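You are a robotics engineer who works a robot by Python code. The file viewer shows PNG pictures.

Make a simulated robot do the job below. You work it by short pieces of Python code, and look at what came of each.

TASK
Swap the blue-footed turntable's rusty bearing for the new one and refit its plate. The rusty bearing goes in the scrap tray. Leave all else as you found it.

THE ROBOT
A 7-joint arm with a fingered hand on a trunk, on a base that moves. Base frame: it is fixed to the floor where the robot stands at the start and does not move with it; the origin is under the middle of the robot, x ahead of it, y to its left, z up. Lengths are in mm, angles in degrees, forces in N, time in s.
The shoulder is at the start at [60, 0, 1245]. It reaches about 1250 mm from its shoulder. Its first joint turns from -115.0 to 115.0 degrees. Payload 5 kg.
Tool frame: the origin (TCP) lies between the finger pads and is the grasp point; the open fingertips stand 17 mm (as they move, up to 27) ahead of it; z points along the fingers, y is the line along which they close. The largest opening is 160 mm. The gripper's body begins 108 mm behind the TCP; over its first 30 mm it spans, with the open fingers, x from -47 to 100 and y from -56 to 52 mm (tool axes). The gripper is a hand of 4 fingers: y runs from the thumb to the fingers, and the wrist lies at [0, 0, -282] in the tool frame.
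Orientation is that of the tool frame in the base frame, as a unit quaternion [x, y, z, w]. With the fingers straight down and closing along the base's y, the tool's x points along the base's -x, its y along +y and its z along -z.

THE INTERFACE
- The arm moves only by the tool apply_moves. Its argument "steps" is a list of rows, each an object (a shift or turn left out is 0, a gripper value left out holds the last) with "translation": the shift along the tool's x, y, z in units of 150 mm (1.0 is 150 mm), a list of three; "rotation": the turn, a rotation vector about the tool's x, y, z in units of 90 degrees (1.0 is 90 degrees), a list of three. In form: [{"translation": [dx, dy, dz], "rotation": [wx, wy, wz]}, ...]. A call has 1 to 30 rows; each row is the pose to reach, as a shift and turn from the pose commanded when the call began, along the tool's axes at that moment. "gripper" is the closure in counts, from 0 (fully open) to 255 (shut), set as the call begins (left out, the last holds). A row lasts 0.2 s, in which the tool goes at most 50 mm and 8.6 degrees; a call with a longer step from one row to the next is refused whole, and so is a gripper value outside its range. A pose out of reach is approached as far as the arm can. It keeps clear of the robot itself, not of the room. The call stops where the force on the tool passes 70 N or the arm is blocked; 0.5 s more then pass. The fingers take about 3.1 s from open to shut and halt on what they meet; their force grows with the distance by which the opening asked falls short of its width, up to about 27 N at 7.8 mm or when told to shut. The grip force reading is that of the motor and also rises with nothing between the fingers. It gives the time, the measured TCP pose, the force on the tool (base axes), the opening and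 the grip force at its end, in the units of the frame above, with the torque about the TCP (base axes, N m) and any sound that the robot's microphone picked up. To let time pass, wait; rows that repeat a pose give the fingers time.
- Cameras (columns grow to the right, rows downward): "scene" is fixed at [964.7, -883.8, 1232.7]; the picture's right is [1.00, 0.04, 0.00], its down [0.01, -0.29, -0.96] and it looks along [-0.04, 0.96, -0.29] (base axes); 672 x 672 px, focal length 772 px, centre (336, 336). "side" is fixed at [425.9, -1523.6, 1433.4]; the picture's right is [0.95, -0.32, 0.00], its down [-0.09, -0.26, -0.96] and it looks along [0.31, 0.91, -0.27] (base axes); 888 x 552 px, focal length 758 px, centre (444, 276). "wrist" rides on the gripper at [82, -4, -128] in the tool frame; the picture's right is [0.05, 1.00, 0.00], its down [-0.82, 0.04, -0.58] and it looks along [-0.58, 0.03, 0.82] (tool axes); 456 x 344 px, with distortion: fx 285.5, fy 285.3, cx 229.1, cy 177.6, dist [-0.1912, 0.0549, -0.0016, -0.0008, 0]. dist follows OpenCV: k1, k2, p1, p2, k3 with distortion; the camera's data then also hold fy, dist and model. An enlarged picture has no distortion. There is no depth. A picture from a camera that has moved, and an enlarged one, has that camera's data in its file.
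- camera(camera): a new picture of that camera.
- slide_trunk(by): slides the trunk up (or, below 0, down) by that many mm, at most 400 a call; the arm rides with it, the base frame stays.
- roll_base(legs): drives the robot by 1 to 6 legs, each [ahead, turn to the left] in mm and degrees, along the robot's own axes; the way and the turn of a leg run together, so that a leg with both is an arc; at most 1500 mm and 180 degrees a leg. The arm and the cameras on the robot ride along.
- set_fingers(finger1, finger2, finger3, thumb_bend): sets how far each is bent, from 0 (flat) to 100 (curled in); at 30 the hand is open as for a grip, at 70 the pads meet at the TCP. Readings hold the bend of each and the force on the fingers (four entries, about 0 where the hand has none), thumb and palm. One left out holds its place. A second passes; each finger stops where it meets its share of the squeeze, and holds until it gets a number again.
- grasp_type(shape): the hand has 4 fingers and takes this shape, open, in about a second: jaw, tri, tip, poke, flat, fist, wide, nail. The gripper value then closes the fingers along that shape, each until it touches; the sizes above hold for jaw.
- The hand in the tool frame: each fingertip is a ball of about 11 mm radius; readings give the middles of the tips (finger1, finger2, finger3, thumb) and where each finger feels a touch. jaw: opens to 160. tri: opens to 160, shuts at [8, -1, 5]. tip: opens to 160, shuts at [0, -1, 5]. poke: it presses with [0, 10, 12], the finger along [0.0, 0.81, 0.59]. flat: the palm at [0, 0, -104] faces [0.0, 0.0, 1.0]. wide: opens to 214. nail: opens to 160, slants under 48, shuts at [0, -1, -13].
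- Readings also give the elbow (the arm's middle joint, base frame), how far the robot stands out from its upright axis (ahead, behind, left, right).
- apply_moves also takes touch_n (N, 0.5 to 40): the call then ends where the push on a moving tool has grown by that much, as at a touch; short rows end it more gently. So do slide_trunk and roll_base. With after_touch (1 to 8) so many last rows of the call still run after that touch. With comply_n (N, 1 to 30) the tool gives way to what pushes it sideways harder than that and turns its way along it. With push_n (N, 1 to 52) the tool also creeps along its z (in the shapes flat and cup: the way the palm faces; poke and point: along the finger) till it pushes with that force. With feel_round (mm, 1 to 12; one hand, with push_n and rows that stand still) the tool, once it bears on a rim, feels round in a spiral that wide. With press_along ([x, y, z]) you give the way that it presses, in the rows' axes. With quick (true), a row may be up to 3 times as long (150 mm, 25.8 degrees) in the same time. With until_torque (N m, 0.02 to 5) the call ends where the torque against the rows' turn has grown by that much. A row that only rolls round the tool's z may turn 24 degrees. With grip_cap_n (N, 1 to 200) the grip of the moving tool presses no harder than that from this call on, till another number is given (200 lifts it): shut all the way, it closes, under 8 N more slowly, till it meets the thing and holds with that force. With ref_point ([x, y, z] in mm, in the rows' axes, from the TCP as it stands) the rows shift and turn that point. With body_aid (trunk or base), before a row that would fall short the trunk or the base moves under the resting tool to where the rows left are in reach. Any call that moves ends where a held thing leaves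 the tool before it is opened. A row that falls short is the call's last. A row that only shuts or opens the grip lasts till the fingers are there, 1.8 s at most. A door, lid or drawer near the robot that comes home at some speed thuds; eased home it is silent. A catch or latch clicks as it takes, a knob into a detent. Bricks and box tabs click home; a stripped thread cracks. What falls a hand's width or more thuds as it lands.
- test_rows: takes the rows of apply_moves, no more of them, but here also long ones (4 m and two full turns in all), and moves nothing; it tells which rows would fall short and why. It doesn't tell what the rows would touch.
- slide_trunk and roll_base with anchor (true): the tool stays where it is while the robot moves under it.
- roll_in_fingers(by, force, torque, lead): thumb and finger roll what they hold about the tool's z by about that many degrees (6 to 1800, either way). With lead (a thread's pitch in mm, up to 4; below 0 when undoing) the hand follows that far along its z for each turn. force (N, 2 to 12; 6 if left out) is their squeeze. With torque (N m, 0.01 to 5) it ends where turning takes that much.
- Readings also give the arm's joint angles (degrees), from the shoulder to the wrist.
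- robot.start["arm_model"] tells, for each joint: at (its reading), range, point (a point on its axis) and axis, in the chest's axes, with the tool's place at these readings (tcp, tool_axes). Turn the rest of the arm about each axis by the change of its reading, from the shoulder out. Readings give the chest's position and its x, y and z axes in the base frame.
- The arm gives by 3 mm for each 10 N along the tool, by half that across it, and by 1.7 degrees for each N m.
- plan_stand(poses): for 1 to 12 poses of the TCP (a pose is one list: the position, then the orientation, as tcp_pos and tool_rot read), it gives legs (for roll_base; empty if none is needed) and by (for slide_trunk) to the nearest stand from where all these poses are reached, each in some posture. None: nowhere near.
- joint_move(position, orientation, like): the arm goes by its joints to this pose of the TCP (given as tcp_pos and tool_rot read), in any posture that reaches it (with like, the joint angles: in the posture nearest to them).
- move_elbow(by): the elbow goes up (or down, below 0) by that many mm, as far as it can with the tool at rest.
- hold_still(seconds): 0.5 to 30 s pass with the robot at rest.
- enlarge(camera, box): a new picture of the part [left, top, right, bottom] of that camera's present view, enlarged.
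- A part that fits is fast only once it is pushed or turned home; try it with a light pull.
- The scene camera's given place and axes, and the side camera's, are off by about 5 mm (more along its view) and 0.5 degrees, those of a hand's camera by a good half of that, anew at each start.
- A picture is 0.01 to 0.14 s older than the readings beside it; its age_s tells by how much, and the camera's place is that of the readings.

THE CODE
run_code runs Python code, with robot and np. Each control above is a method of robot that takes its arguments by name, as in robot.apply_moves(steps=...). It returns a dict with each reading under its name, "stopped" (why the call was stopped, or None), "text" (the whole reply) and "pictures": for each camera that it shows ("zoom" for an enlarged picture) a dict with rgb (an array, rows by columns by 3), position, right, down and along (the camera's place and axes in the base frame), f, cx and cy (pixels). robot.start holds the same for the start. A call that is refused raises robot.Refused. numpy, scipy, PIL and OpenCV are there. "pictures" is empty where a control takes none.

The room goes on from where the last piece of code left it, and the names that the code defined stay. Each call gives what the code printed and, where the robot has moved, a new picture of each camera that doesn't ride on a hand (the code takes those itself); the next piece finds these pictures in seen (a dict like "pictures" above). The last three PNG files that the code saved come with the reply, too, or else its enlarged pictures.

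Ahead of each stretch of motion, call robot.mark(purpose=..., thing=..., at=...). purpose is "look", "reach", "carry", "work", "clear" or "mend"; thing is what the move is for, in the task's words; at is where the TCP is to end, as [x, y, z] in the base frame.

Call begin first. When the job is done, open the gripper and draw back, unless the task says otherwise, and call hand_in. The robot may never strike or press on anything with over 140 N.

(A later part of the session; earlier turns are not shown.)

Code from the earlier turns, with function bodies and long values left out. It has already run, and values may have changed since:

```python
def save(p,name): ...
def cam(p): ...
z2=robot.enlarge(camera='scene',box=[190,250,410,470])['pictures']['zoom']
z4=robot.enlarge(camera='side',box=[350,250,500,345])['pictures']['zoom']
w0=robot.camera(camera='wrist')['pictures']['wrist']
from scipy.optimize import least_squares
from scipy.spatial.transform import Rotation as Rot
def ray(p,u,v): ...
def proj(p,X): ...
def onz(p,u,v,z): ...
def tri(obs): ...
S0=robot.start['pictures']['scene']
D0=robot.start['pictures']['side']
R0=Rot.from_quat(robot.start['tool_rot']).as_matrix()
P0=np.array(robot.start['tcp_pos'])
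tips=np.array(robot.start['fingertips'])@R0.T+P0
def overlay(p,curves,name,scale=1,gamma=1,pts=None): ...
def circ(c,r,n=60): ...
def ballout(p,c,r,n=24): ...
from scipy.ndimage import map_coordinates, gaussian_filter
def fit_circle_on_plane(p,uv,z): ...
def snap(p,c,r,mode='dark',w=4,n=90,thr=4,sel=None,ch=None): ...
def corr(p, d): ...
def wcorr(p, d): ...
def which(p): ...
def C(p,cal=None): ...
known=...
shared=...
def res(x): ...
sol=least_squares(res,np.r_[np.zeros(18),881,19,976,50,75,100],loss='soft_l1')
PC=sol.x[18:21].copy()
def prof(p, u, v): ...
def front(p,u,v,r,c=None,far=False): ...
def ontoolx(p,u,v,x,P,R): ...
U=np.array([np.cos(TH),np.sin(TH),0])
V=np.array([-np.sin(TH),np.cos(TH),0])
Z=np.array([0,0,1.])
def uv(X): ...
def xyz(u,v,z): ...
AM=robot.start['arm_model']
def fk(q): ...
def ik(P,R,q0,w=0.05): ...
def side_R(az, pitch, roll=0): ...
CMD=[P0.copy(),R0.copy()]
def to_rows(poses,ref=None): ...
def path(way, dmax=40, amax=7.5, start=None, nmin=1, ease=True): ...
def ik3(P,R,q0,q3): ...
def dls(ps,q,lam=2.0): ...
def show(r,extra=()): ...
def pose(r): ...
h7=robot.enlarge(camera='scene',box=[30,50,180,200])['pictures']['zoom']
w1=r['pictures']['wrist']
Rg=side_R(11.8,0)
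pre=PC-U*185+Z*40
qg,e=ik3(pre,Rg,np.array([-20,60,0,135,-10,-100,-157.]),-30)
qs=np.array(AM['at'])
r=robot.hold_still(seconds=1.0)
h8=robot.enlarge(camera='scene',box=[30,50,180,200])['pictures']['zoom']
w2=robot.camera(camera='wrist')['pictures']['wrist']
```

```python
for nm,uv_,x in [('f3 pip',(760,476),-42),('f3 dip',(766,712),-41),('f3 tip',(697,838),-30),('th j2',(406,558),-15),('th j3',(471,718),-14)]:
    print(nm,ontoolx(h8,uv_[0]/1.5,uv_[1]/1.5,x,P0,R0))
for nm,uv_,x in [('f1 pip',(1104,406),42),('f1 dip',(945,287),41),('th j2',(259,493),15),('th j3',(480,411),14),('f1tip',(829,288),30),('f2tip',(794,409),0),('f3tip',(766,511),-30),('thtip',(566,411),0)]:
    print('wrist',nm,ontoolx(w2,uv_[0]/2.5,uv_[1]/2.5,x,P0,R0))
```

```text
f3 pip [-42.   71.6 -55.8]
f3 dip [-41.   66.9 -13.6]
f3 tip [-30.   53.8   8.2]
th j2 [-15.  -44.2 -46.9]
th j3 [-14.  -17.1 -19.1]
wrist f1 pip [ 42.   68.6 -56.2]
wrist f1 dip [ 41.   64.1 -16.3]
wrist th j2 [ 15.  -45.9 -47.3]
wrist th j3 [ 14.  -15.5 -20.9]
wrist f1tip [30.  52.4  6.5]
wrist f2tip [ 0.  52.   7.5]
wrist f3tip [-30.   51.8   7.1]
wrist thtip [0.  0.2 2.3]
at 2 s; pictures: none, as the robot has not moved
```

```python
for P,pit,roll,q3 in [((690,0,1110),40,20,-25),((700,-5,1110),35,10,-28),((690,-5,1090),40,15,-28),((680,-5,1100),45,20,-25)]:
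    Rm=side_R(11.8,pit,roll)
    qg,e=ik3(np.array(P,float),Rm,np.array([-20,40,0,135,-10,-40,-140.]),q3); print(P,pit,roll,qg,round(e,3))
    L=[]
    for t in np.linspace(0,1,11):
        p,R,pts=fk(qs+(qg-qs)*t); T=np.array([[30,51,6],[-30,51,6],[30,70,-56],[0,2,-3],[95,0,-128]])@R.T+p
        L.append((round(p[0]),round(p[2]),round(T[:,2].min())))
    print(L)
    Rg=side_R(11.8,7); pre=PC-U*165+Z*25
    print(dls(path([(pre,Rg)],start=(np.array(P,float),Rm)),qg))
```

```text
(690, 0, 1110) 40 20 [ -16.5   21.2  -25.   138.3  -37.6  -34.1 -132.8] 0.0
[(637, 1148, 1142), (653, 1126, 1116), (667, 1109, 1093), (679, 1096, 1075), (689, 1087, 1061), (696, 1082, 1051), (701, 1082, 1046), (703, 1084, 1044), (702, 1090, 1047), (697, 1098, 1052), (690, 1110, 1062)]
[[ -17.7   24.4  -26.6  139.6  -32.6  -40.9 -138.6]
 [ -18.3   30.8  -27.7  141.1  -26.3  -53.8 -146. ]
 [ -17.7   37.8  -27.4  141.5  -21.8  -66.6 -151.4]
 [ -16.6   45.2  -26.4  140.7  -18.1  -78.8 -155.7]
 [ -15.3   52.5  -25.1  138.8  -15.   -89.9 -159.4]
 [ -14.3   57.4  -24.2  136.8  -13.2  -97.  -161.8]
 [ -13.9   59.5  -23.8  135.8  -12.5  -99.8 -162.8]]
(700, -5, 1110) 35 10 [ -18.    24.3  -28.   139.   -34.3  -42.7 -145.4] 0.0
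[(637, 1148, 1142), (656, 1123, 1112), (672, 1102, 1086), (685, 1087, 1065), (696, 1077, 1049), (705, 1071, 1038), (710, 1071, 1033), (713, 1074, 1032), (712, 1082, 1037), (708, 1094, 1047), (700, 1110, 1061)]
[[ -18.1   28.1  -28.4  140.1  -30.3  -50.2 -149.3]
 [ -17.2   35.6  -27.9  141.   -24.7  -63.9 -154.6]
 [ -15.8   43.5  -26.4  140.6  -20.2  -77.  -158.5]
 [ -14.1   51.4  -24.3  138.8  -16.4  -89.  -161.6]
 [ -12.8   56.7  -22.9  136.8  -14.1  -96.5 -163.5]
 [ -12.3   58.9  -22.3  135.8  -13.2  -99.4 -164.3]]
(690, -5, 1090) 40 15 [ -18.4   24.6  -28.   138.5  -37.4  -37.9 -137.5] 0.0
[(637, 1148, 1142), (654, 1122, 1112), (669, 1101, 1086), (681, 1085, 1064), (691, 1074, 1048), (698, 1067, 1035), (702, 1064, 1028), (704, 1065, 1025), (702, 1070, 1027), (698, 1078, 1032), (690, 1090, 1042)]
[[ -19.1   27.6  -29.1  139.6  -33.   -44.5 -142.1]
 [ -19.2   33.6  -29.5  140.8  -26.9  -56.6 -148.3]
 [ -18.4   40.1  -28.8  141.1  -22.3  -68.6 -152.9]
 [ -17.2   46.7  -27.4  140.4  -18.4  -80.  -156.5]
 [ -15.7   53.3  -25.8  138.6  -15.1  -90.5 -159.6]
 [ -14.7   57.8  -24.7  136.7  -13.1  -97.2 -161.6]
 [ -14.3   59.7  -24.2  135.8  -12.3  -99.9 -162.4]]
(680, -5, 1100) 45 20 [ -16.4   20.6  -25.   137.4  -44.2  -28.5 -127. ] 0.0
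[(637, 1148, 1142), (652, 1127, 1116), (665, 1111, 1095), (676, 1099, 1078), (685, 1090, 1064), (692, 1085, 1055), (696, 1083, 1049), (697, 1084, 1046), (694, 1087, 1046), (689, 1092, 1049), (680, 1100, 1055)]
[[ -18.3   23.2  -27.3  138.7  -38.1  -34.6 -133.6]
 [ -19.8   28.5  -29.4  140.5  -30.5  -46.3 -142. ]
 [ -19.8   34.5  -29.7  141.5  -25.2  -58.2 -147.7]
 [ -18.9   40.9  -29.   141.5  -21.   -69.9 -152.1]
 [ -17.7   47.4  -27.7  140.6  -17.5  -80.9 -155.7]
 [ -16.4   53.8  -26.3  138.6  -14.5  -91.  -158.8]
 [ -15.4   58.1  -25.3  136.7  -12.6  -97.4 -160.8]
 [ -15.    60.   -24.9  135.8  -11.9 -100.  -161.6]]
at 2 s; pictures: none, as the robot has not moved
```

```python
LOG=[]
def sync(r):
    CMD[0],CMD[1]=pose(r)
def go(poses,**kw):
    r=robot.apply_moves(steps=to_rows(poses),**kw)
    if r['stopped'] is None: CMD[0],CMD[1]=np.array(poses[-1][0],float),np.array(poses[-1][1])
    else: sync(r)
    LOG.append(r); return r
def err(r):
    p,R=pose(r); return p-CMD[0],np.degrees(Rot.from_matrix(R@CMD[1].T).as_rotvec())
def fl(x): return [float(a) for a in x]
Pm=np.array([690,-5,1100.]); Rm=side_R(11.8,38,12)
qg,e=ik3(Pm,Rm,np.array([-20,40,0,135,-10,-40,-140.]),-32); print(qg)
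Rg=side_R(11.8,7); pre=np.r_[(PC-U*160)[:2],999.5]
robot.mark(purpose='reach',thing="turntable's plate",at=fl(pre))
r=robot.joint_move(position=fl(Pm),orientation=fl(Rot.from_matrix(Rm).as_quat()),like=fl(qg)); show(r,('elbow','chest position'))
CMD[0],CMD[1]=Pm,Rm; print(err(r))
if r['stopped'] is None and np.abs(np.array(r['joint angles'])-qg).max()<25:
    ps=path([(pre,Rg)],dmax=30,amax=7)
    t=robot.test_rows(steps=to_rows(ps)); print(t['text'])
    if t['text'].startswith('every'):
        r=go(ps); show(r,('elbow','chest position')); print(err(r))
```

```text
[ -21.7   24.7  -32.   139.2  -37.2  -40.8 -139.8]
stopped None
time 6.1
tcp_pos [689.8, -5.1, 1099.9]
tool_rot [-0.634, 0.637, -0.24, 0.367]
wrist_force [0.1, 0.4, 0.0]
wrist_torque [-0.02, -0.02, -0.03]
grip_width 42.2
grasp_force 0.0
bend [50.0, 50.0, 50.0, 78.0]
finger forces [0.0, 0.0, 0.1, 0.0, 0.0, 0.1]
fingertips [[30.4, 50.5, 5.4], [0.0, 50.0, 5.8], [-29.6, 51.1, 5.9], [0.0, 3.9, -5.2]]
joint angles [-21.7, 24.7, -32.0, 139.3, -37.1, -40.8, -139.8]
elbow [293.0, 69.1, 1683.0]
chest position [-0.7, 0.8, 1245.7]
(array([-0.2, -0.1, -0.1]), array([-0. , -0. , -0.1]))
every row is in reach
fingertips at the last pose, as now bent (base frame): [[728.0, -41.0, 949.0], [721.0, -12.0, 949.0], [715.0, 18.0, 948.0], [716.0, -13.0, 996.0]]
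stopped None
time 8.0
tcp_pos [721.5, -11.2, 999.4]
tool_rot [0.582, -0.471, 0.417, -0.514]
wrist_force [0.5, 0.9, -0.3]
wrist_torque [-0.02, 0.01, -0.03]
grip_width 42.2
grasp_force 0.2
bend [50.0, 50.0, 50.0, 78.0]
finger forces [0.0, 0.0, 0.0, 0.0, 0.0, 0.0]
fingertips [[30.4, 50.5, 5.4], [0.0, 50.0, 5.8], [-30.4, 50.5, 5.8], [0.7, 2.5, -4.7]]
joint angles [-18.9, 61.6, -28.6, 135.2, -9.9, -100.2, -157.7]
elbow [499.6, 128.8, 1448.9]
chest position [-0.5, 1.1, 1245.5]
+ joints allow a turn about the tool's z of [360.0, -70.0]
(array([-0.1,  0.3, -0.1]), array([-0.1,  0. ,  0.2]))
at 8 s; pictures: scene, side
```

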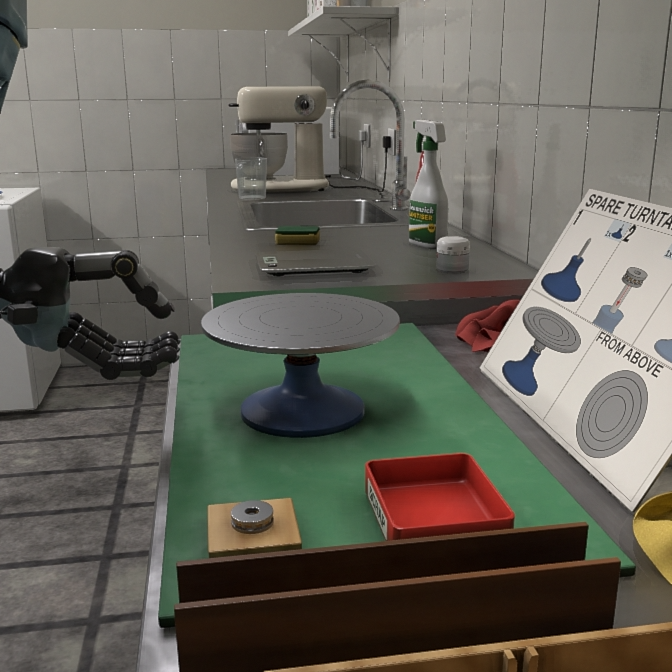

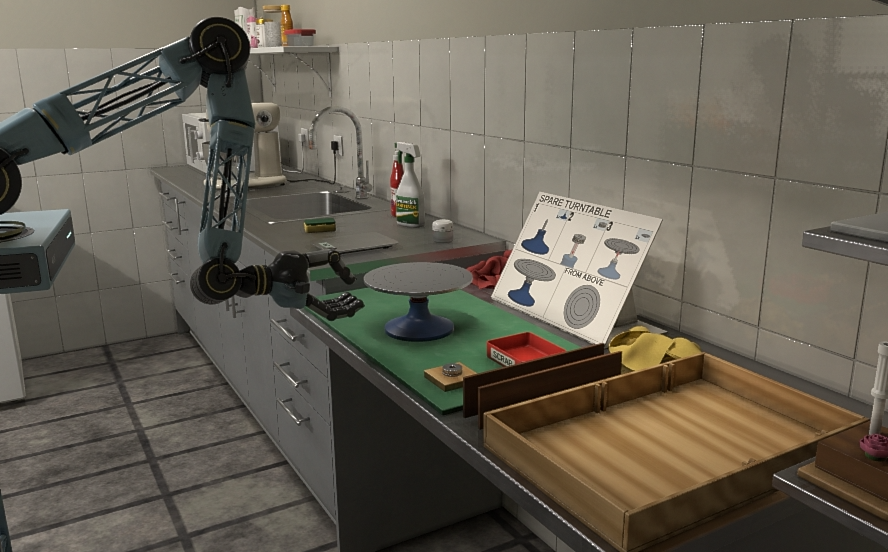

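```python
P1,R1=pose(r); r1=r
a1=robot.enlarge(camera='scene',box=[40,220,240,420])['pictures']['zoom']
T1=np.array(r['fingertips'])@R1.T+P1
overlay(C(a1),[ballout(C(a1),t,11) for t in T1]+[circ(PC,120,120)],'o1.png',gamma=0.55,scale=1.5)
a2=robot.enlarge(camera='side',box=[260,235,410,330])['pictures']['zoom']
overlay(C(a2),[ballout(C(a2),t,11) for t in T1]+[circ(PC,120,120)],'o2.png',gamma=0.55,scale=1.3)
w3=robot.camera(camera='wrist')['pictures']['wrist']
overlay(C(w3),[ballout(C(w3),t,11) for t in T1]+[circ(PC,120,120),circ([*PC[:2],850],78),circ([*PC[:2],920],23,20)],'o3.png',gamma=0.6,scale=2.5)
```

```text
at 8 s; pictures: o1.png, o2.png, o3.png
```

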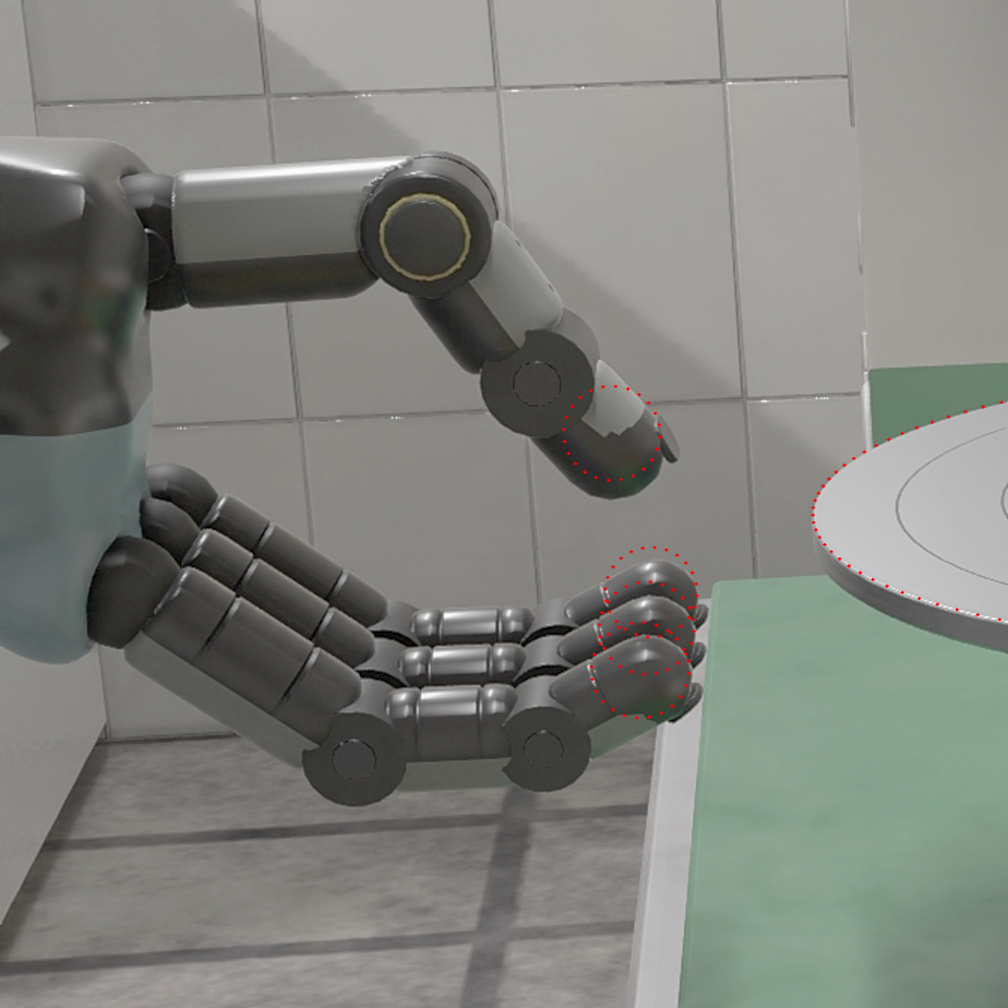

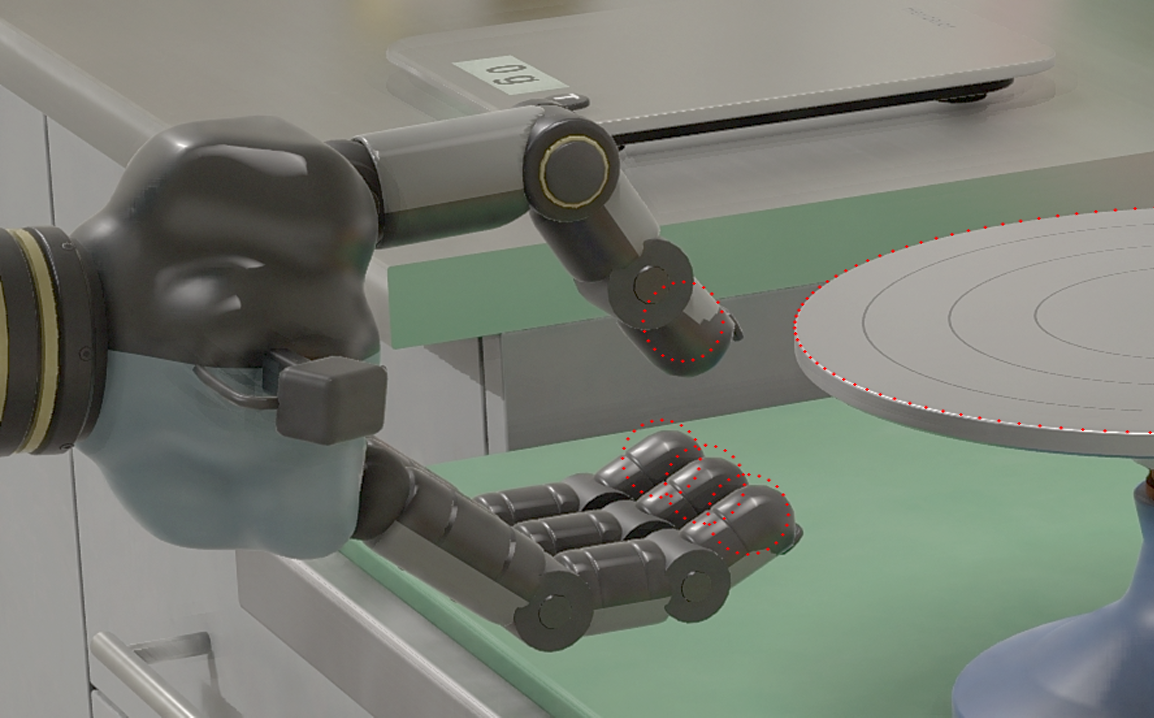

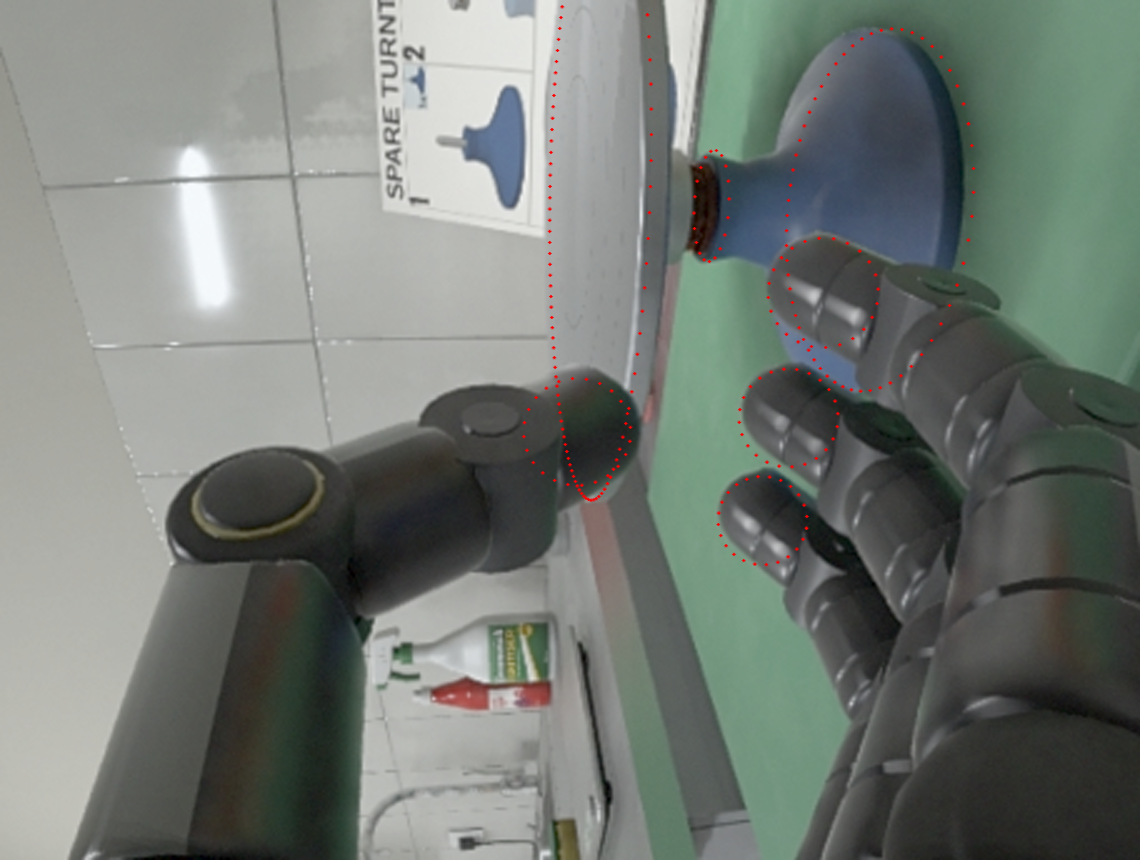

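```python
np.set_printoptions(precision=2,suppress=True,linewidth=160)
wz3=robot.enlarge(camera='wrist',box=[215,5,395,140])['pictures']['zoom']
a3=robot.enlarge(camera='scene',box=[90,290,202,402])['pictures']['zoom']
T1n=np.array([[30,50.7,5.8],[0,50.7,5.8],[-30,50.7,5.8],[0,3,-4.7]])@R1.T+P1
overlay(C(wz3),[circ(PC,120,120),circ(PC-[0,0,7],120,120),circ([*PC[:2],850],78),circ([*PC[:2],920],23,20)],'o1.png',gamma=0.6,scale=2.5)
overlay(C(a3),[ballout(C(a3),t,11) for t in T1n],'o2.png',gamma=0.55,scale=1.5)
print(proj(C(a3),T1n)*1.5, proj(C(a2),T1n)*1.3, proj(C(w3),T1n)*2.5)
for nm,uv_,x in [('prox a',(187,568),30),('prox b',(350,675),30),('pip',(354,760),42),('dip',(544,750),41),('tiptop',(650,636),30),('th j2',(424,236),15),('th j3',(537,383),14),('th bot',(612,498),0),('nail',(700,695),30)]:
    print(nm,ontoolx(a1,uv_[0]/1.5,uv_[1]/1.5,x,P1,R1))
```

```text
[[695.12 565.97]
 [703.42 495.07]
 [711.23 428.37]
 [641.65 144.5 ]] [[748.35 514.04]
 [704.17 486.08]
 [661.33 458.99]
 [681.42 322.06]] [[821.38 293.01]
 [789.88 416.89]
 [762.18 518.08]
 [578.15 433.62]]
prox a [ 30.    32.68 -95.  ]
prox b [ 30.    55.85 -58.93]
pip [ 42.    71.99 -56.29]
dip [ 41.    67.58 -14.66]
tiptop [30.   42.38  7.3 ]
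th j2 [ 15.   -44.07 -47.69]
th j3 [ 14.  -11.6 -21.5]
th bot [ 0.   18.58 -3.77]
nail [30.   56.02 19.39]
at 8 s; pictures: o1.png, o2.png
```

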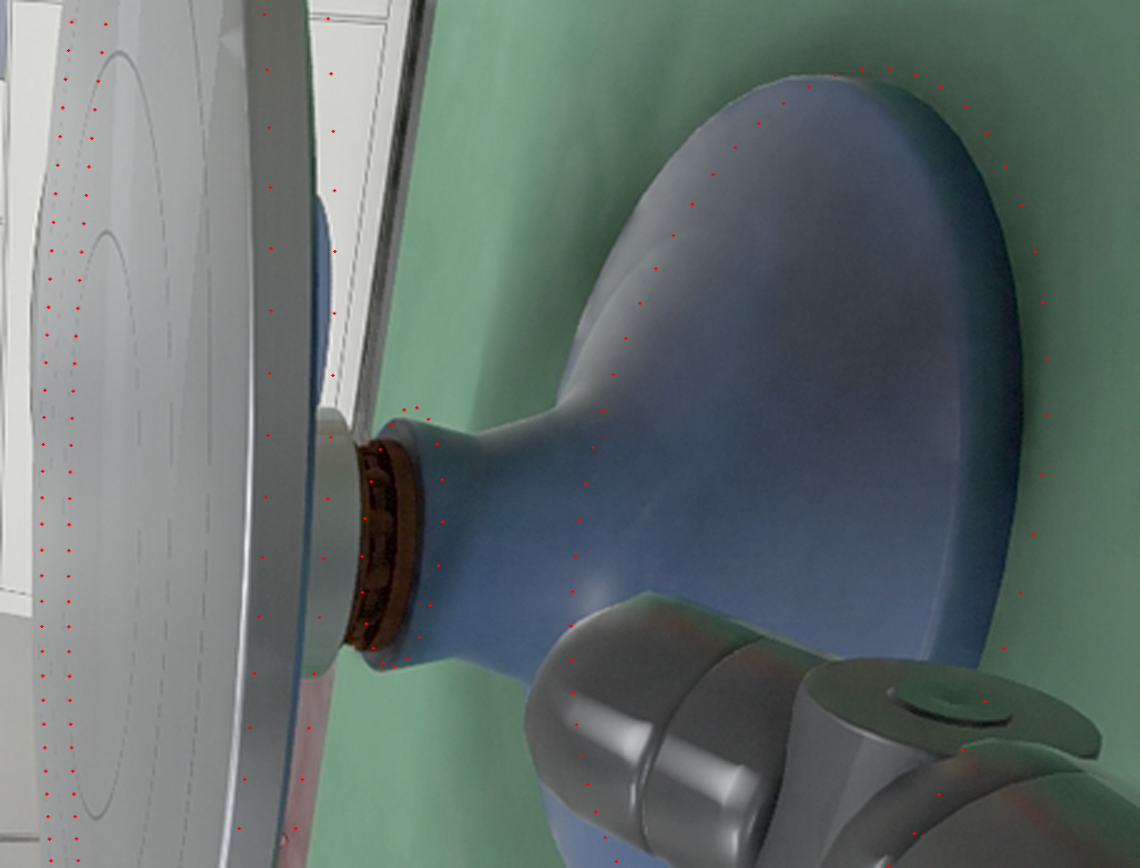

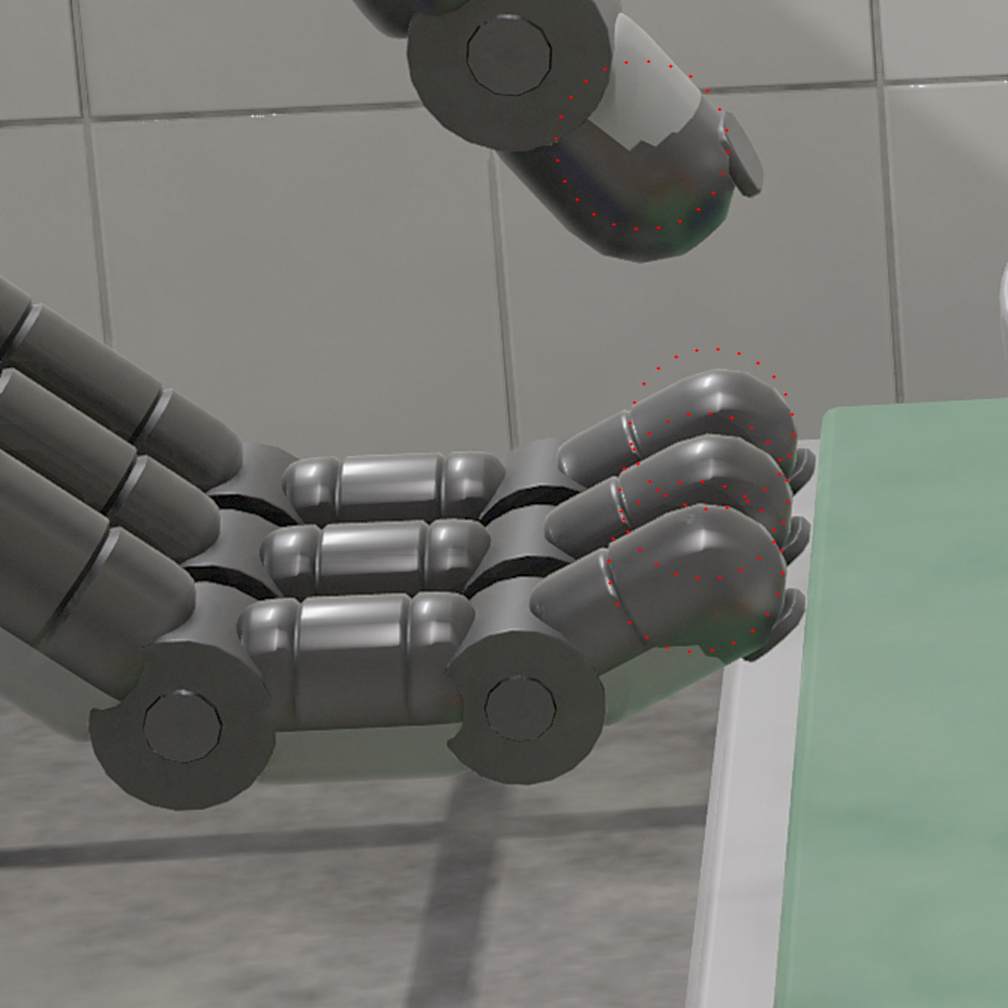

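```python
known=[k for k in known if not np.allclose(k[1],tips[3])]
known2=[(a3,T1n[0],np.array((699,588))/1.5),(a3,T1n[1],np.array((707,517))/1.5),(a3,T1n[2],np.array((714,450))/1.5),
        (a2,T1n[0],np.array((750,525))/1.3),(a2,T1n[1],np.array((706,496))/1.3),(a2,T1n[2],np.array((662,469))/1.3)]
# points on circles seen by the wrist camera: (picture, uv, radius, dz below plate top)
cpts=[(wz3,np.array(a)/2.5,120,0) for a in [(246,5),(251,200),(252,380),(246,560),(237,720),(227,860),(32,380),(35,270),(45,160),(35,600),(41,800)]]
cpts+=[(wz3,np.array((106,231))/2.5,50,0),(wz3,np.array((96,819))/2.5,50,0),(wz3,np.array((119,52))/2.5,75,0)]
def cdist(q,uvp,c,rad):
    L=proj(q,circ(c,rad,720)); d=np.linalg.norm(L-uvp,axis=1); k=d.argmin(); t=L[(k+1)%720]-L[k-1]; t/=np.linalg.norm(t)
    e=uvp-L[k]; return e[0]*t[1]-e[1]*t[0]
def res2(x):
    out=list(res(x)); cal=x[:18]
    for p,X,uv_ in known2:
        q=C(p,cal); dist=np.linalg.norm(X-q['position']); out+=list((proj(q,X)[0]-uv_)*dist/p['f']/0.7)
    for p,uv_,rad,dz in cpts:
        out.append(cdist(C(p,cal),uv_,x[18:21]-[0,0,dz],rad*x[23]/100)/1.0)
    for X,uv_ in zip(T1n[:3],[(822,291),(790,415),(763,517)]):
        out+=list((proj(C(w3,cal),X)[0]-np.array(uv_)/2.5)/2.0)
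    return np.array(out)
sol=least_squares(res2,sol.x+np.r_[np.zeros(20),3,0,0,0],loss='soft_l1',diff_step=None,x_scale=1.0)
CAL=sol.x[:18]; print(CAL.reshape(3,6), sol.x[18:], sol.cost); print(np.sqrt(np.diag(np.linalg.inv(sol.jac.T@sol.jac)))[18:])
PC=sol.x[18:21].copy()
for obs in shared[:5]: print(tri([(C(p),u,v) for p,u,v in obs]))
for p,X,uv_ in known+known2: print(proj(C(p),X)[0]-uv_)
overlay(C(wz3),[circ(PC,120,120),circ(PC-[0,0,7],120,120),circ(PC-[0,0,125],78),circ(PC-[0,0,55],23,20),circ(PC-[0,0,43],25,20)],'o1.png',gamma=0.6,scale=2.5)
for nm,uv_,x in [('prox a',(187,568),30),('prox b',(350,675),30),('pip',(354,760),42),('dip',(544,750),41),('tiptop',(650,636),30),('th j2',(424,236),15),('th j3',(537,383),14),('th bot',(612,498),0)]:
    print(nm,ontoolx(a1,uv_[0]/1.5,uv_[1]/1.5,x,P1,R1))
```

```text
[[-7.9  -5.69 10.92 -0.46 -0.27  0.23]
 [-0.97 -4.49 12.7  -0.16 -0.24  0.51]
 [ 0.01 -0.96  0.64  0.06  0.42 -0.03]] [875.94  22.22 977.11  49.56  74.42  99.27] 23.169532906814204
[0.53 0.53 0.35 0.17 0.23 0.29]
(array([ 854.9 , -265.2 ,  879.66]), [0.1, 0.1])
(array([ 809.17, -236.68,  867.63]), [0.0, 0.0])
(array([ 824.53, -310.75,  866.19]), [0.3, 0.3])
(array([ 798.49, -376.54,  849.73]), [0.5, 0.7, 0.8])
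(array([648.61, 337.71, 851.93]), [0.7, 2.2, 1.6])
[-0.79 -0.05]
[0.61 1.72]
[ 1.64 -0.39]
[-1.98  0.92]
[0.48 1.82]
[-0.61 -0.93]
[-0.22 -1.76]
[ 0.49 -2.39]
[ 1.19 -1.29]
[ 0.79 -0.83]
[ 1.44 -1.23]
prox a [ 30.    30.2  -94.27]
prox b [ 30.    53.07 -58.65]
pip [ 42.    68.95 -56.  ]
dip [ 41.    64.58 -14.91]
tiptop [30.   39.73  6.76]
th j2 [ 15.   -45.57 -47.58]
th j3 [ 14.   -13.51 -21.71]
th bot [ 0.   16.34 -4.22]
at 8 s; pictures: o1.png
```

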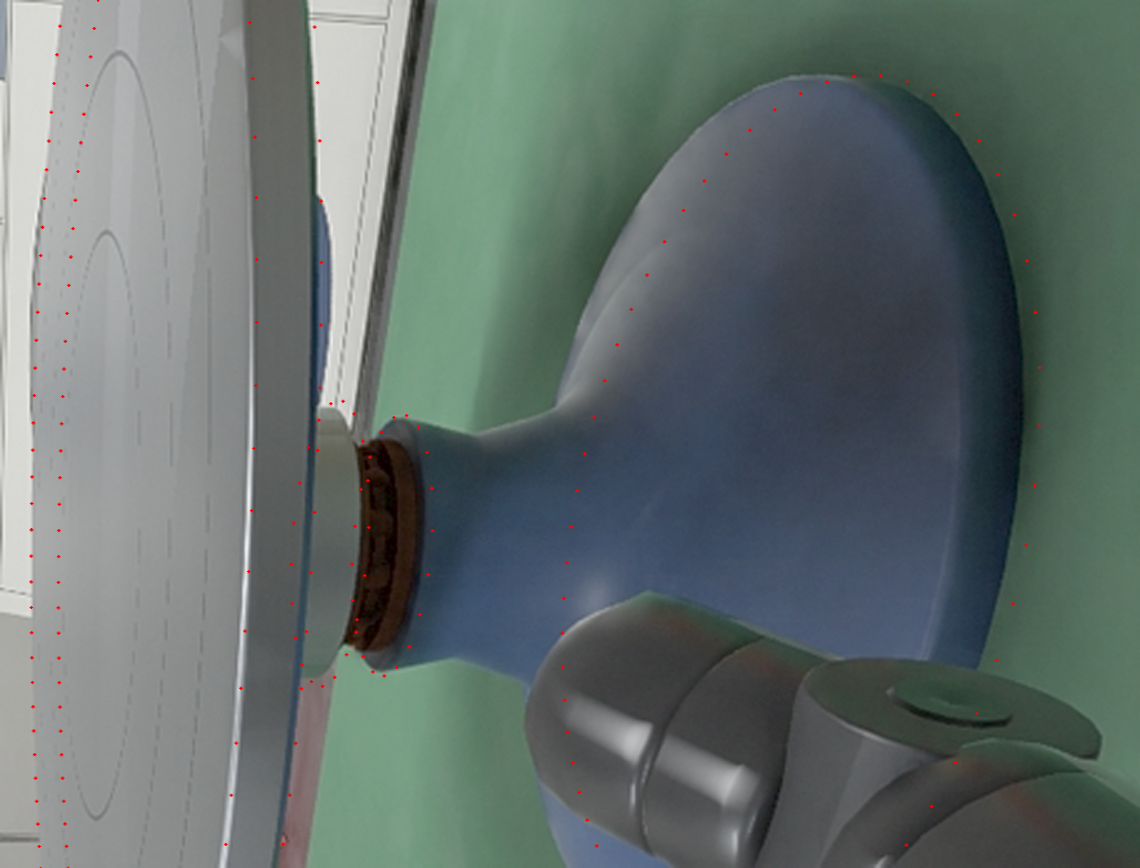

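```python
PC=np.array([876.4,22.1,977.3])
def at_plate(a,z,c=None): 
    c=PC if c is None else c
    return np.r_[(c-U*a)[:2],z]
robot.mark(purpose='reach',thing="turntable's plate",at=fl(at_plate(49,1010.3)))
r=go(path([(at_plate(125,1003.5),Rg),(at_plate(55,1005),Rg)],dmax=22)); show(r); print(err(r))
if r['stopped'] is None and max(r['finger forces'])<0.5:
    r=go([(at_plate(55-6*t,1005+6*t),Rg) for t in (.3,.55,.75,.9,1.0)],touch_n=1.5); print(r['text']); print(err(r))
a4=robot.enlarge(camera='scene',box=[130,250,330,450])['pictures']['zoom']; overlay(a4,[],'o1.png',gamma=0.55,scale=1.5)
w4=robot.camera(camera='wrist')['pictures']['wrist']; overlay(w4,[],'o2.png',gamma=0.6,scale=2.5)
```

```text
stopped None
time 9.8
tcp_pos [822.9, 10.7, 1004.8]
tool_rot [0.582, -0.472, 0.417, -0.515]
wrist_force [0.4, -0.5, -0.1]
wrist_torque [0.02, -0.01, -0.02]
grip_width 42.2
grasp_force 0.1
bend [50.0, 50.0, 50.0, 78.0]
finger forces [0.1, 0.0, 0.0, 0.1, 0.1, 0.1]
fingertips [[30.4, 50.5, 5.4], [0.0, 50.0, 5.8], [-30.4, 50.5, 5.8], [0.7, 2.5, -4.7]]
joint angles [-23.2, 61.8, -31.4, 123.4, -7.4, -87.2, -152.9]
+ joints allow a turn about the tool's z of [360.0, -70.0]
(array([ 0.34, -0.15, -0.2 ]), array([0.04, 0.03, 0.16]))
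time: 12.5
tcp_pos: [829.5, 11.4, 1010.9]
tool_rot: [0.581, -0.473, 0.417, -0.515]
wrist_force: [0.2, -0.5, -2.4]
wrist_torque: [-0.04, -0.01, 0.0]
grip_width: 42.0
grasp_force: 1.3
shape: fingers
bend: [50.0, 50.0, 50.0, 78.0]
finger forces: [1.3, 1.0, 0.9, 0.0, 0.1, 0.0]
fingertips: [[30.0, 50.5, 7.3], [0.8, 50.3, 5.6], [-30.7, 51.1, 6.2], [0.7, 2.5, -4.7]]
touch: [[29.6, 41.2, 6.3], [0.0, 41.4, 6.0], [-29.7, 41.0, 5.4], -]
joint angles: [-23.5, 61.0, -31.8, 123.0, -7.7, -86.1, -152.6]
elbow: [486.2, 159.8, 1456.8]
joints allow a turn about the tool's z of: [360.0, -70.0]
trunk travel left (down, up): [-600.0, 390.0]
robot x, y, heading: [-2.0, -2.1, 0.1]
stands out: [851.0, 310.0, 350.0, 350.0]
chest position: [-0.3, 0.8, 1245.9]
chest axes: [[1.0, 0.0, -0.0003], [0.0, 1.0, -0.0001], [0.0003, 0.0001, 1.0]]
stopped in row 5: the force on the tool changed by as much as was asked; the commanded pose now lies on the row's line, as far along as the tool got
(array([0., 0., 0.]), array([0., 0., 0.]))
at 12 s; pictures: scene, side, o1.png, o2.png
```

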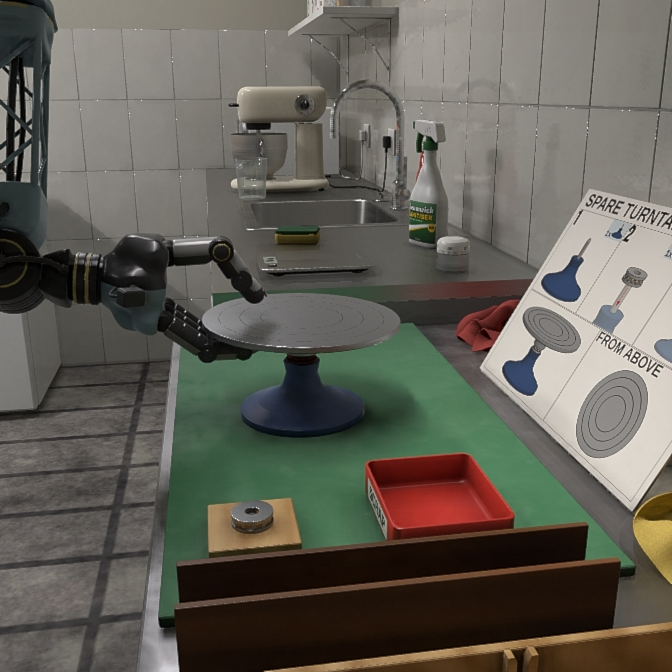

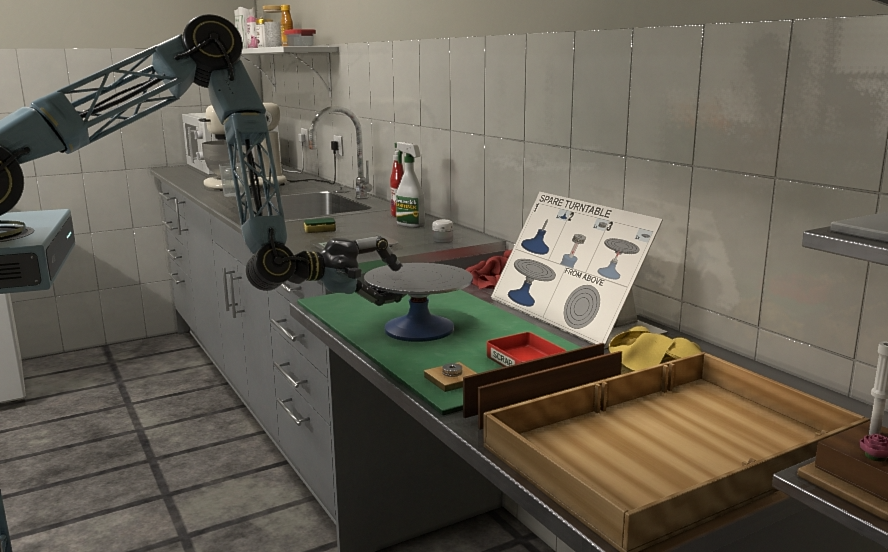

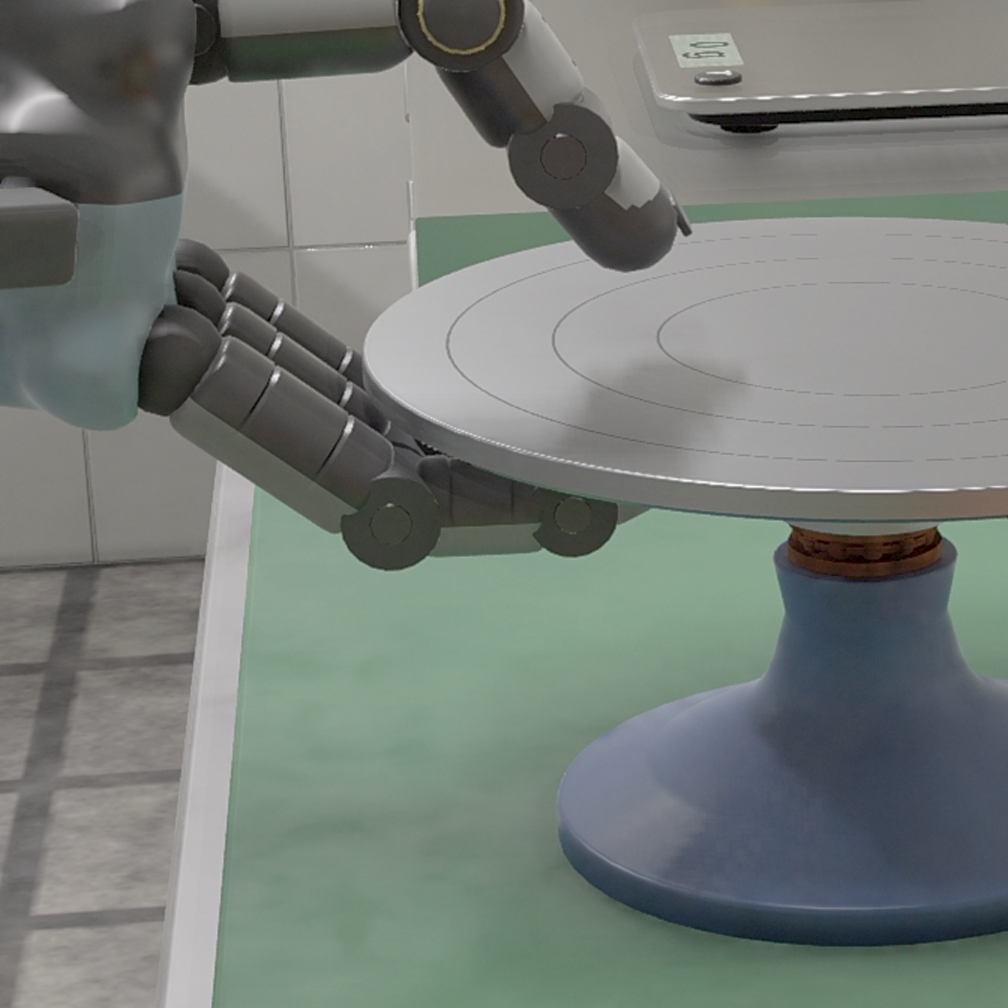

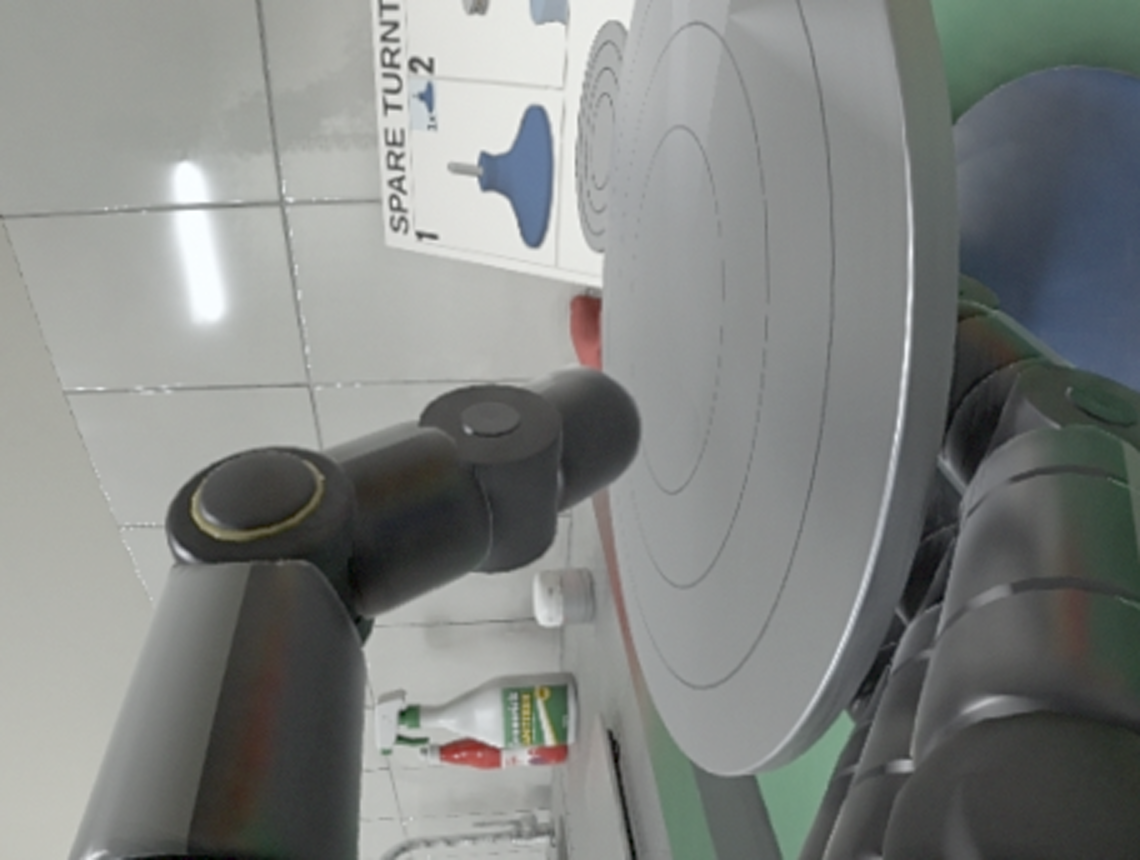

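```python
RINGS=sol.x[21:24].copy(); RP=120*RINGS[2]/100
def circ3(c,n,rad,N=90):
    n=n/np.linalg.norm(n); a=np.cross([0,1,0],n); a/=np.linalg.norm(a); b=np.cross(n,a); t=np.linspace(0,2*np.pi,N,endpoint=False)
    return c+rad*(np.outer(np.cos(t),a)+np.outer(np.sin(t),b))
def snap3(p,Cs,mode='dark',w=4,thr=4):
    g=gaussian_filter(p['rgb'].astype(float).mean(2),0.7)
    uv_=proj(p,Cs); t=np.roll(uv_,-1,0)-np.roll(uv_,1,0); nr=np.c_[t[:,1],-t[:,0]]; nr/=np.linalg.norm(nr,axis=1)[:,None]
    s=np.arange(-w,w+.01,0.25); out=[]
    for a,b in zip(uv_,nr):
        if not(w+3<a[0]<g.shape[1]-w-4 and w+3<a[1]<g.shape[0]-w-4): continue
        f=lambda ss: map_coordinates(g,[a[1]+ss*b[1],a[0]+ss*b[0]],order=1)
        sc=np.minimum(f(s-2),f(s+2))-f(s) if mode=='dark' else np.abs(f(s+1)-f(s-1))
        k=sc.argmax()
        if sc[k]>thr and 0<k<len(s)-1: out.append(a+s[k]*b)
    return np.array(out).reshape(-1,2)
def nrm(tu,tv): # tu>0: far side (u) up ; tv>0: left side (v) up
    n=Z-np.tan(np.radians(tu))*U-np.tan(np.radians(tv))*V; return n/np.linalg.norm(n)
def circ_res(q,pts,c,n,rad):
    L=proj(q,circ3(c,n,rad,360)); d=np.linalg.norm(L[None]-pts[:,None],axis=2); k=d.argmin(1)
    t=L[(k+1)%360]-L[k-1]; t/=np.linalg.norm(t,axis=1)[:,None]; e=pts-L[k]; return e[:,0]*t[:,1]-e[:,1]*t[:,0]
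def fit_plate(pics,x0,ws=(7,5,3,2.5),verbose=True):
    x=np.array(x0,float); qs_=[C(p) for p in pics]
    for w in ws:
        obs=[(q,snap3(q,circ3(x[:3],nrm(*x[3:]),rad),w=w),rad) for q in qs_ for rad in RINGS]
        obs=[o for o in obs if len(o[1])]
        f=lambda y: np.concatenate([circ_res(q,pts,y[:3],nrm(*y[3:]),rad) for q,pts,rad in obs])
        s=least_squares(lambda d:f(x+d),np.zeros(5),loss='cauchy',f_scale=0.7,diff_step=None); x=x+s.x
    if verbose: print('plate',x,'n',[len(o[1]) for o in obs],'med',round(float(np.median(np.abs(f(x)))),2))
    return x
def box_for(p0,c,half,asp):
    u_,v_=proj(C(p0),c)[0]; H,W=p0['rgb'].shape[:2]
    dist=(c-p0['position'])@p0['along']; h=half*p0['f']/dist
    l=int(np.clip(u_-h,0,W-2*h)); t=int(np.clip(v_-h*asp,0,H-2*h*asp))
    return [l,t,int(l+2*h),int(t+2*h*asp)]
def zoom(name,c,half):
    p0=S0 if name=='scene' else D0
    return robot.enlarge(camera=name,box=box_for(p0,np.array(c,float),half,1.0 if name=='scene' else 0.62))['pictures']['zoom']
X0=fit_plate([z2,z4],[*PC,0,0])
b1=zoom('scene',PC,130); b2=zoom('side',PC,130)
X1=fit_plate([b1,b2],X0); print(X1-X0)
Pn,Rn=pose(r)
def plate_in_tool(X,Pn,Rn):
    c=Rn.T@(X[:3]-Pn); n=Rn.T@nrm(*X[3:]); rim=circ3(X[:3]-7*nrm(*X[3:]),nrm(*X[3:]),RP,720); rim=(rim-Pn)@Rn
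    k=np.argmin(np.abs(rim[:,0])+1000*(rim[:,2]>0)); print('centre',c,'tilt in tool (pitch,roll)',np.degrees([np.arctan2(-n[2],-n[1]),np.arctan2(n[0],-n[1])]),'rim',rim[k],'gap',((53.1+(rim[k,2]+58.7)*.643)-rim[k,1])*.84)
    return c,n
plate_in_tool(X1,Pn,Rn)
overlay(C(w4),[circ3(X1[:3],nrm(*X1[3:]),a,120) for a in (*RINGS,RP)],'o2.png',gamma=0.6,scale=2.5)
```

```text
plate [876.03  22.17 977.14   0.    -0.01] n [83, 79, 77, 83, 83, 86] med 0.25
plate [877.1   22.54 977.44  -1.51  -0.08] n [80, 79, 75, 86, 81, 76] med 0.24
[ 1.07  0.37  0.3  -1.52 -0.08]
centre [-1.05 27.24 52.59] tilt in tool (pitch,roll) [ 5.5  -0.24] rim [  0.36  45.62 -65.3 ] gap 2.714883915109991
at 12 s; pictures: o2.png
```

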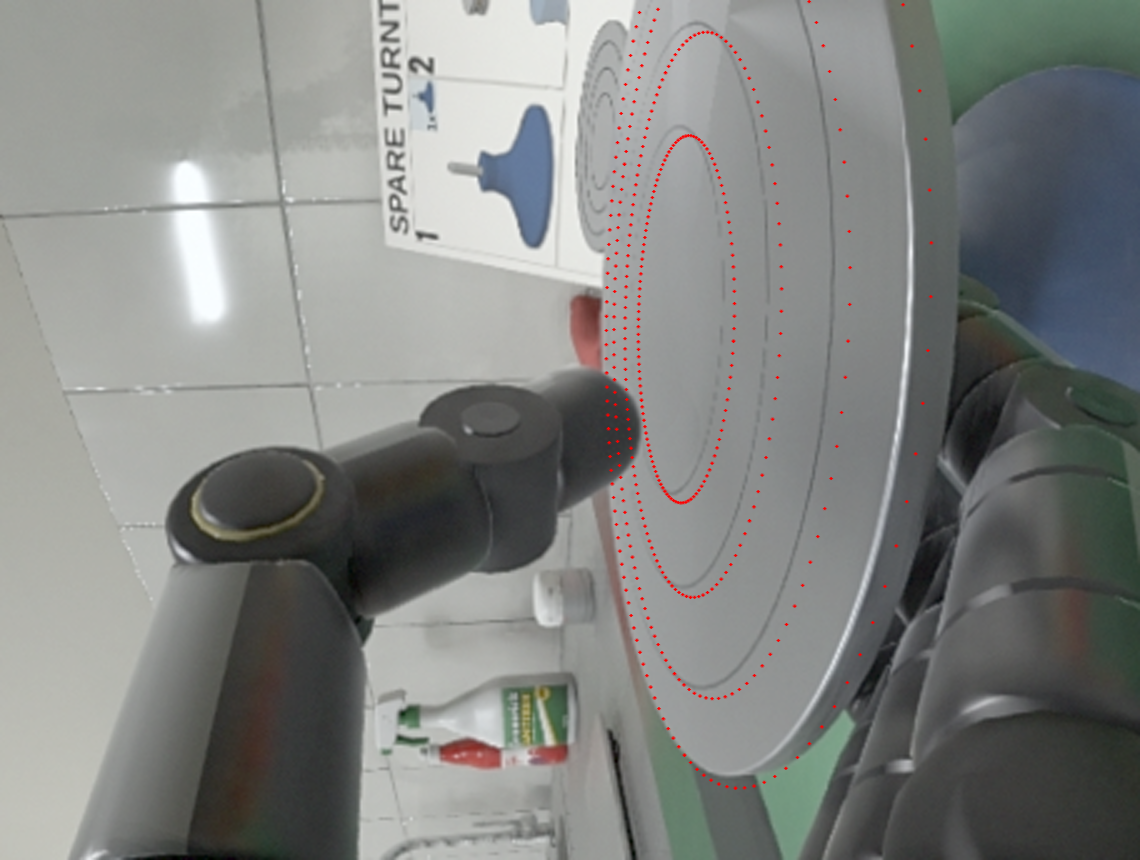

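```python
r=robot.set_fingers(thumb_bend=100); show(r,('touch',))
b1=zoom('scene',PC,130); b2=zoom('side',PC,130)
X2=fit_plate([b1,b2],X1,ws=(9,7,5,3,2.5)); print(X2-X0); plate_in_tool(X2,*pose(r))
a4=robot.enlarge(camera='scene',box=[130,250,330,450])['pictures']['zoom']; overlay(a4,[],'o1.png',gamma=0.55,scale=1.5)
```

```text
stopped None
time 13.6
tcp_pos [829.0, 12.1, 1012.5]
tool_rot [0.582, -0.472, 0.417, -0.515]
wrist_force [1.0, 0.6, 1.7]
wrist_torque [-0.01, 0.0, 0.0]
grip_width 41.0
grasp_force 17.9
bend [49.0, 49.0, 49.0, 100.0]
finger forces [4.2, 10.6, 3.6, 0.0, 18.2, 0.0]
fingertips [[30.0, 53.1, 7.0], [-0.3, 53.1, 6.1], [-30.6, 52.9, 6.2], [0.4, 26.6, -32.2]]
joint angles [-23.5, 60.9, -31.8, 123.0, -7.7, -86.0, -152.6]
touch [[30.3, 43.4, 6.5], [-1.1, 53.3, -64.5], [-29.8, 43.9, 5.1], [-0.3, 40.1, -26.1]]
+ mean force [-0.04, 0.08, -1.5]
+ touch [[30.3, 43.4, 6.5], [-1.1, 53.3, -64.5], [-29.8, 43.9, 5.1], [-0.3, 40.1, -26.1]]
plate [875.88  22.38 977.08   0.22  -0.03] n [80, 79, 75, 85, 69, 78] med 0.25
[-0.15  0.22 -0.06  0.21 -0.02]
centre [-0.32 29.28 51.97] tilt in tool (pitch,roll) [ 7.24 -0.07] rim [ -0.22  51.24 -65.32] gap -2.012501885488453
at 14 s; pictures: scene, side, o1.png
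```

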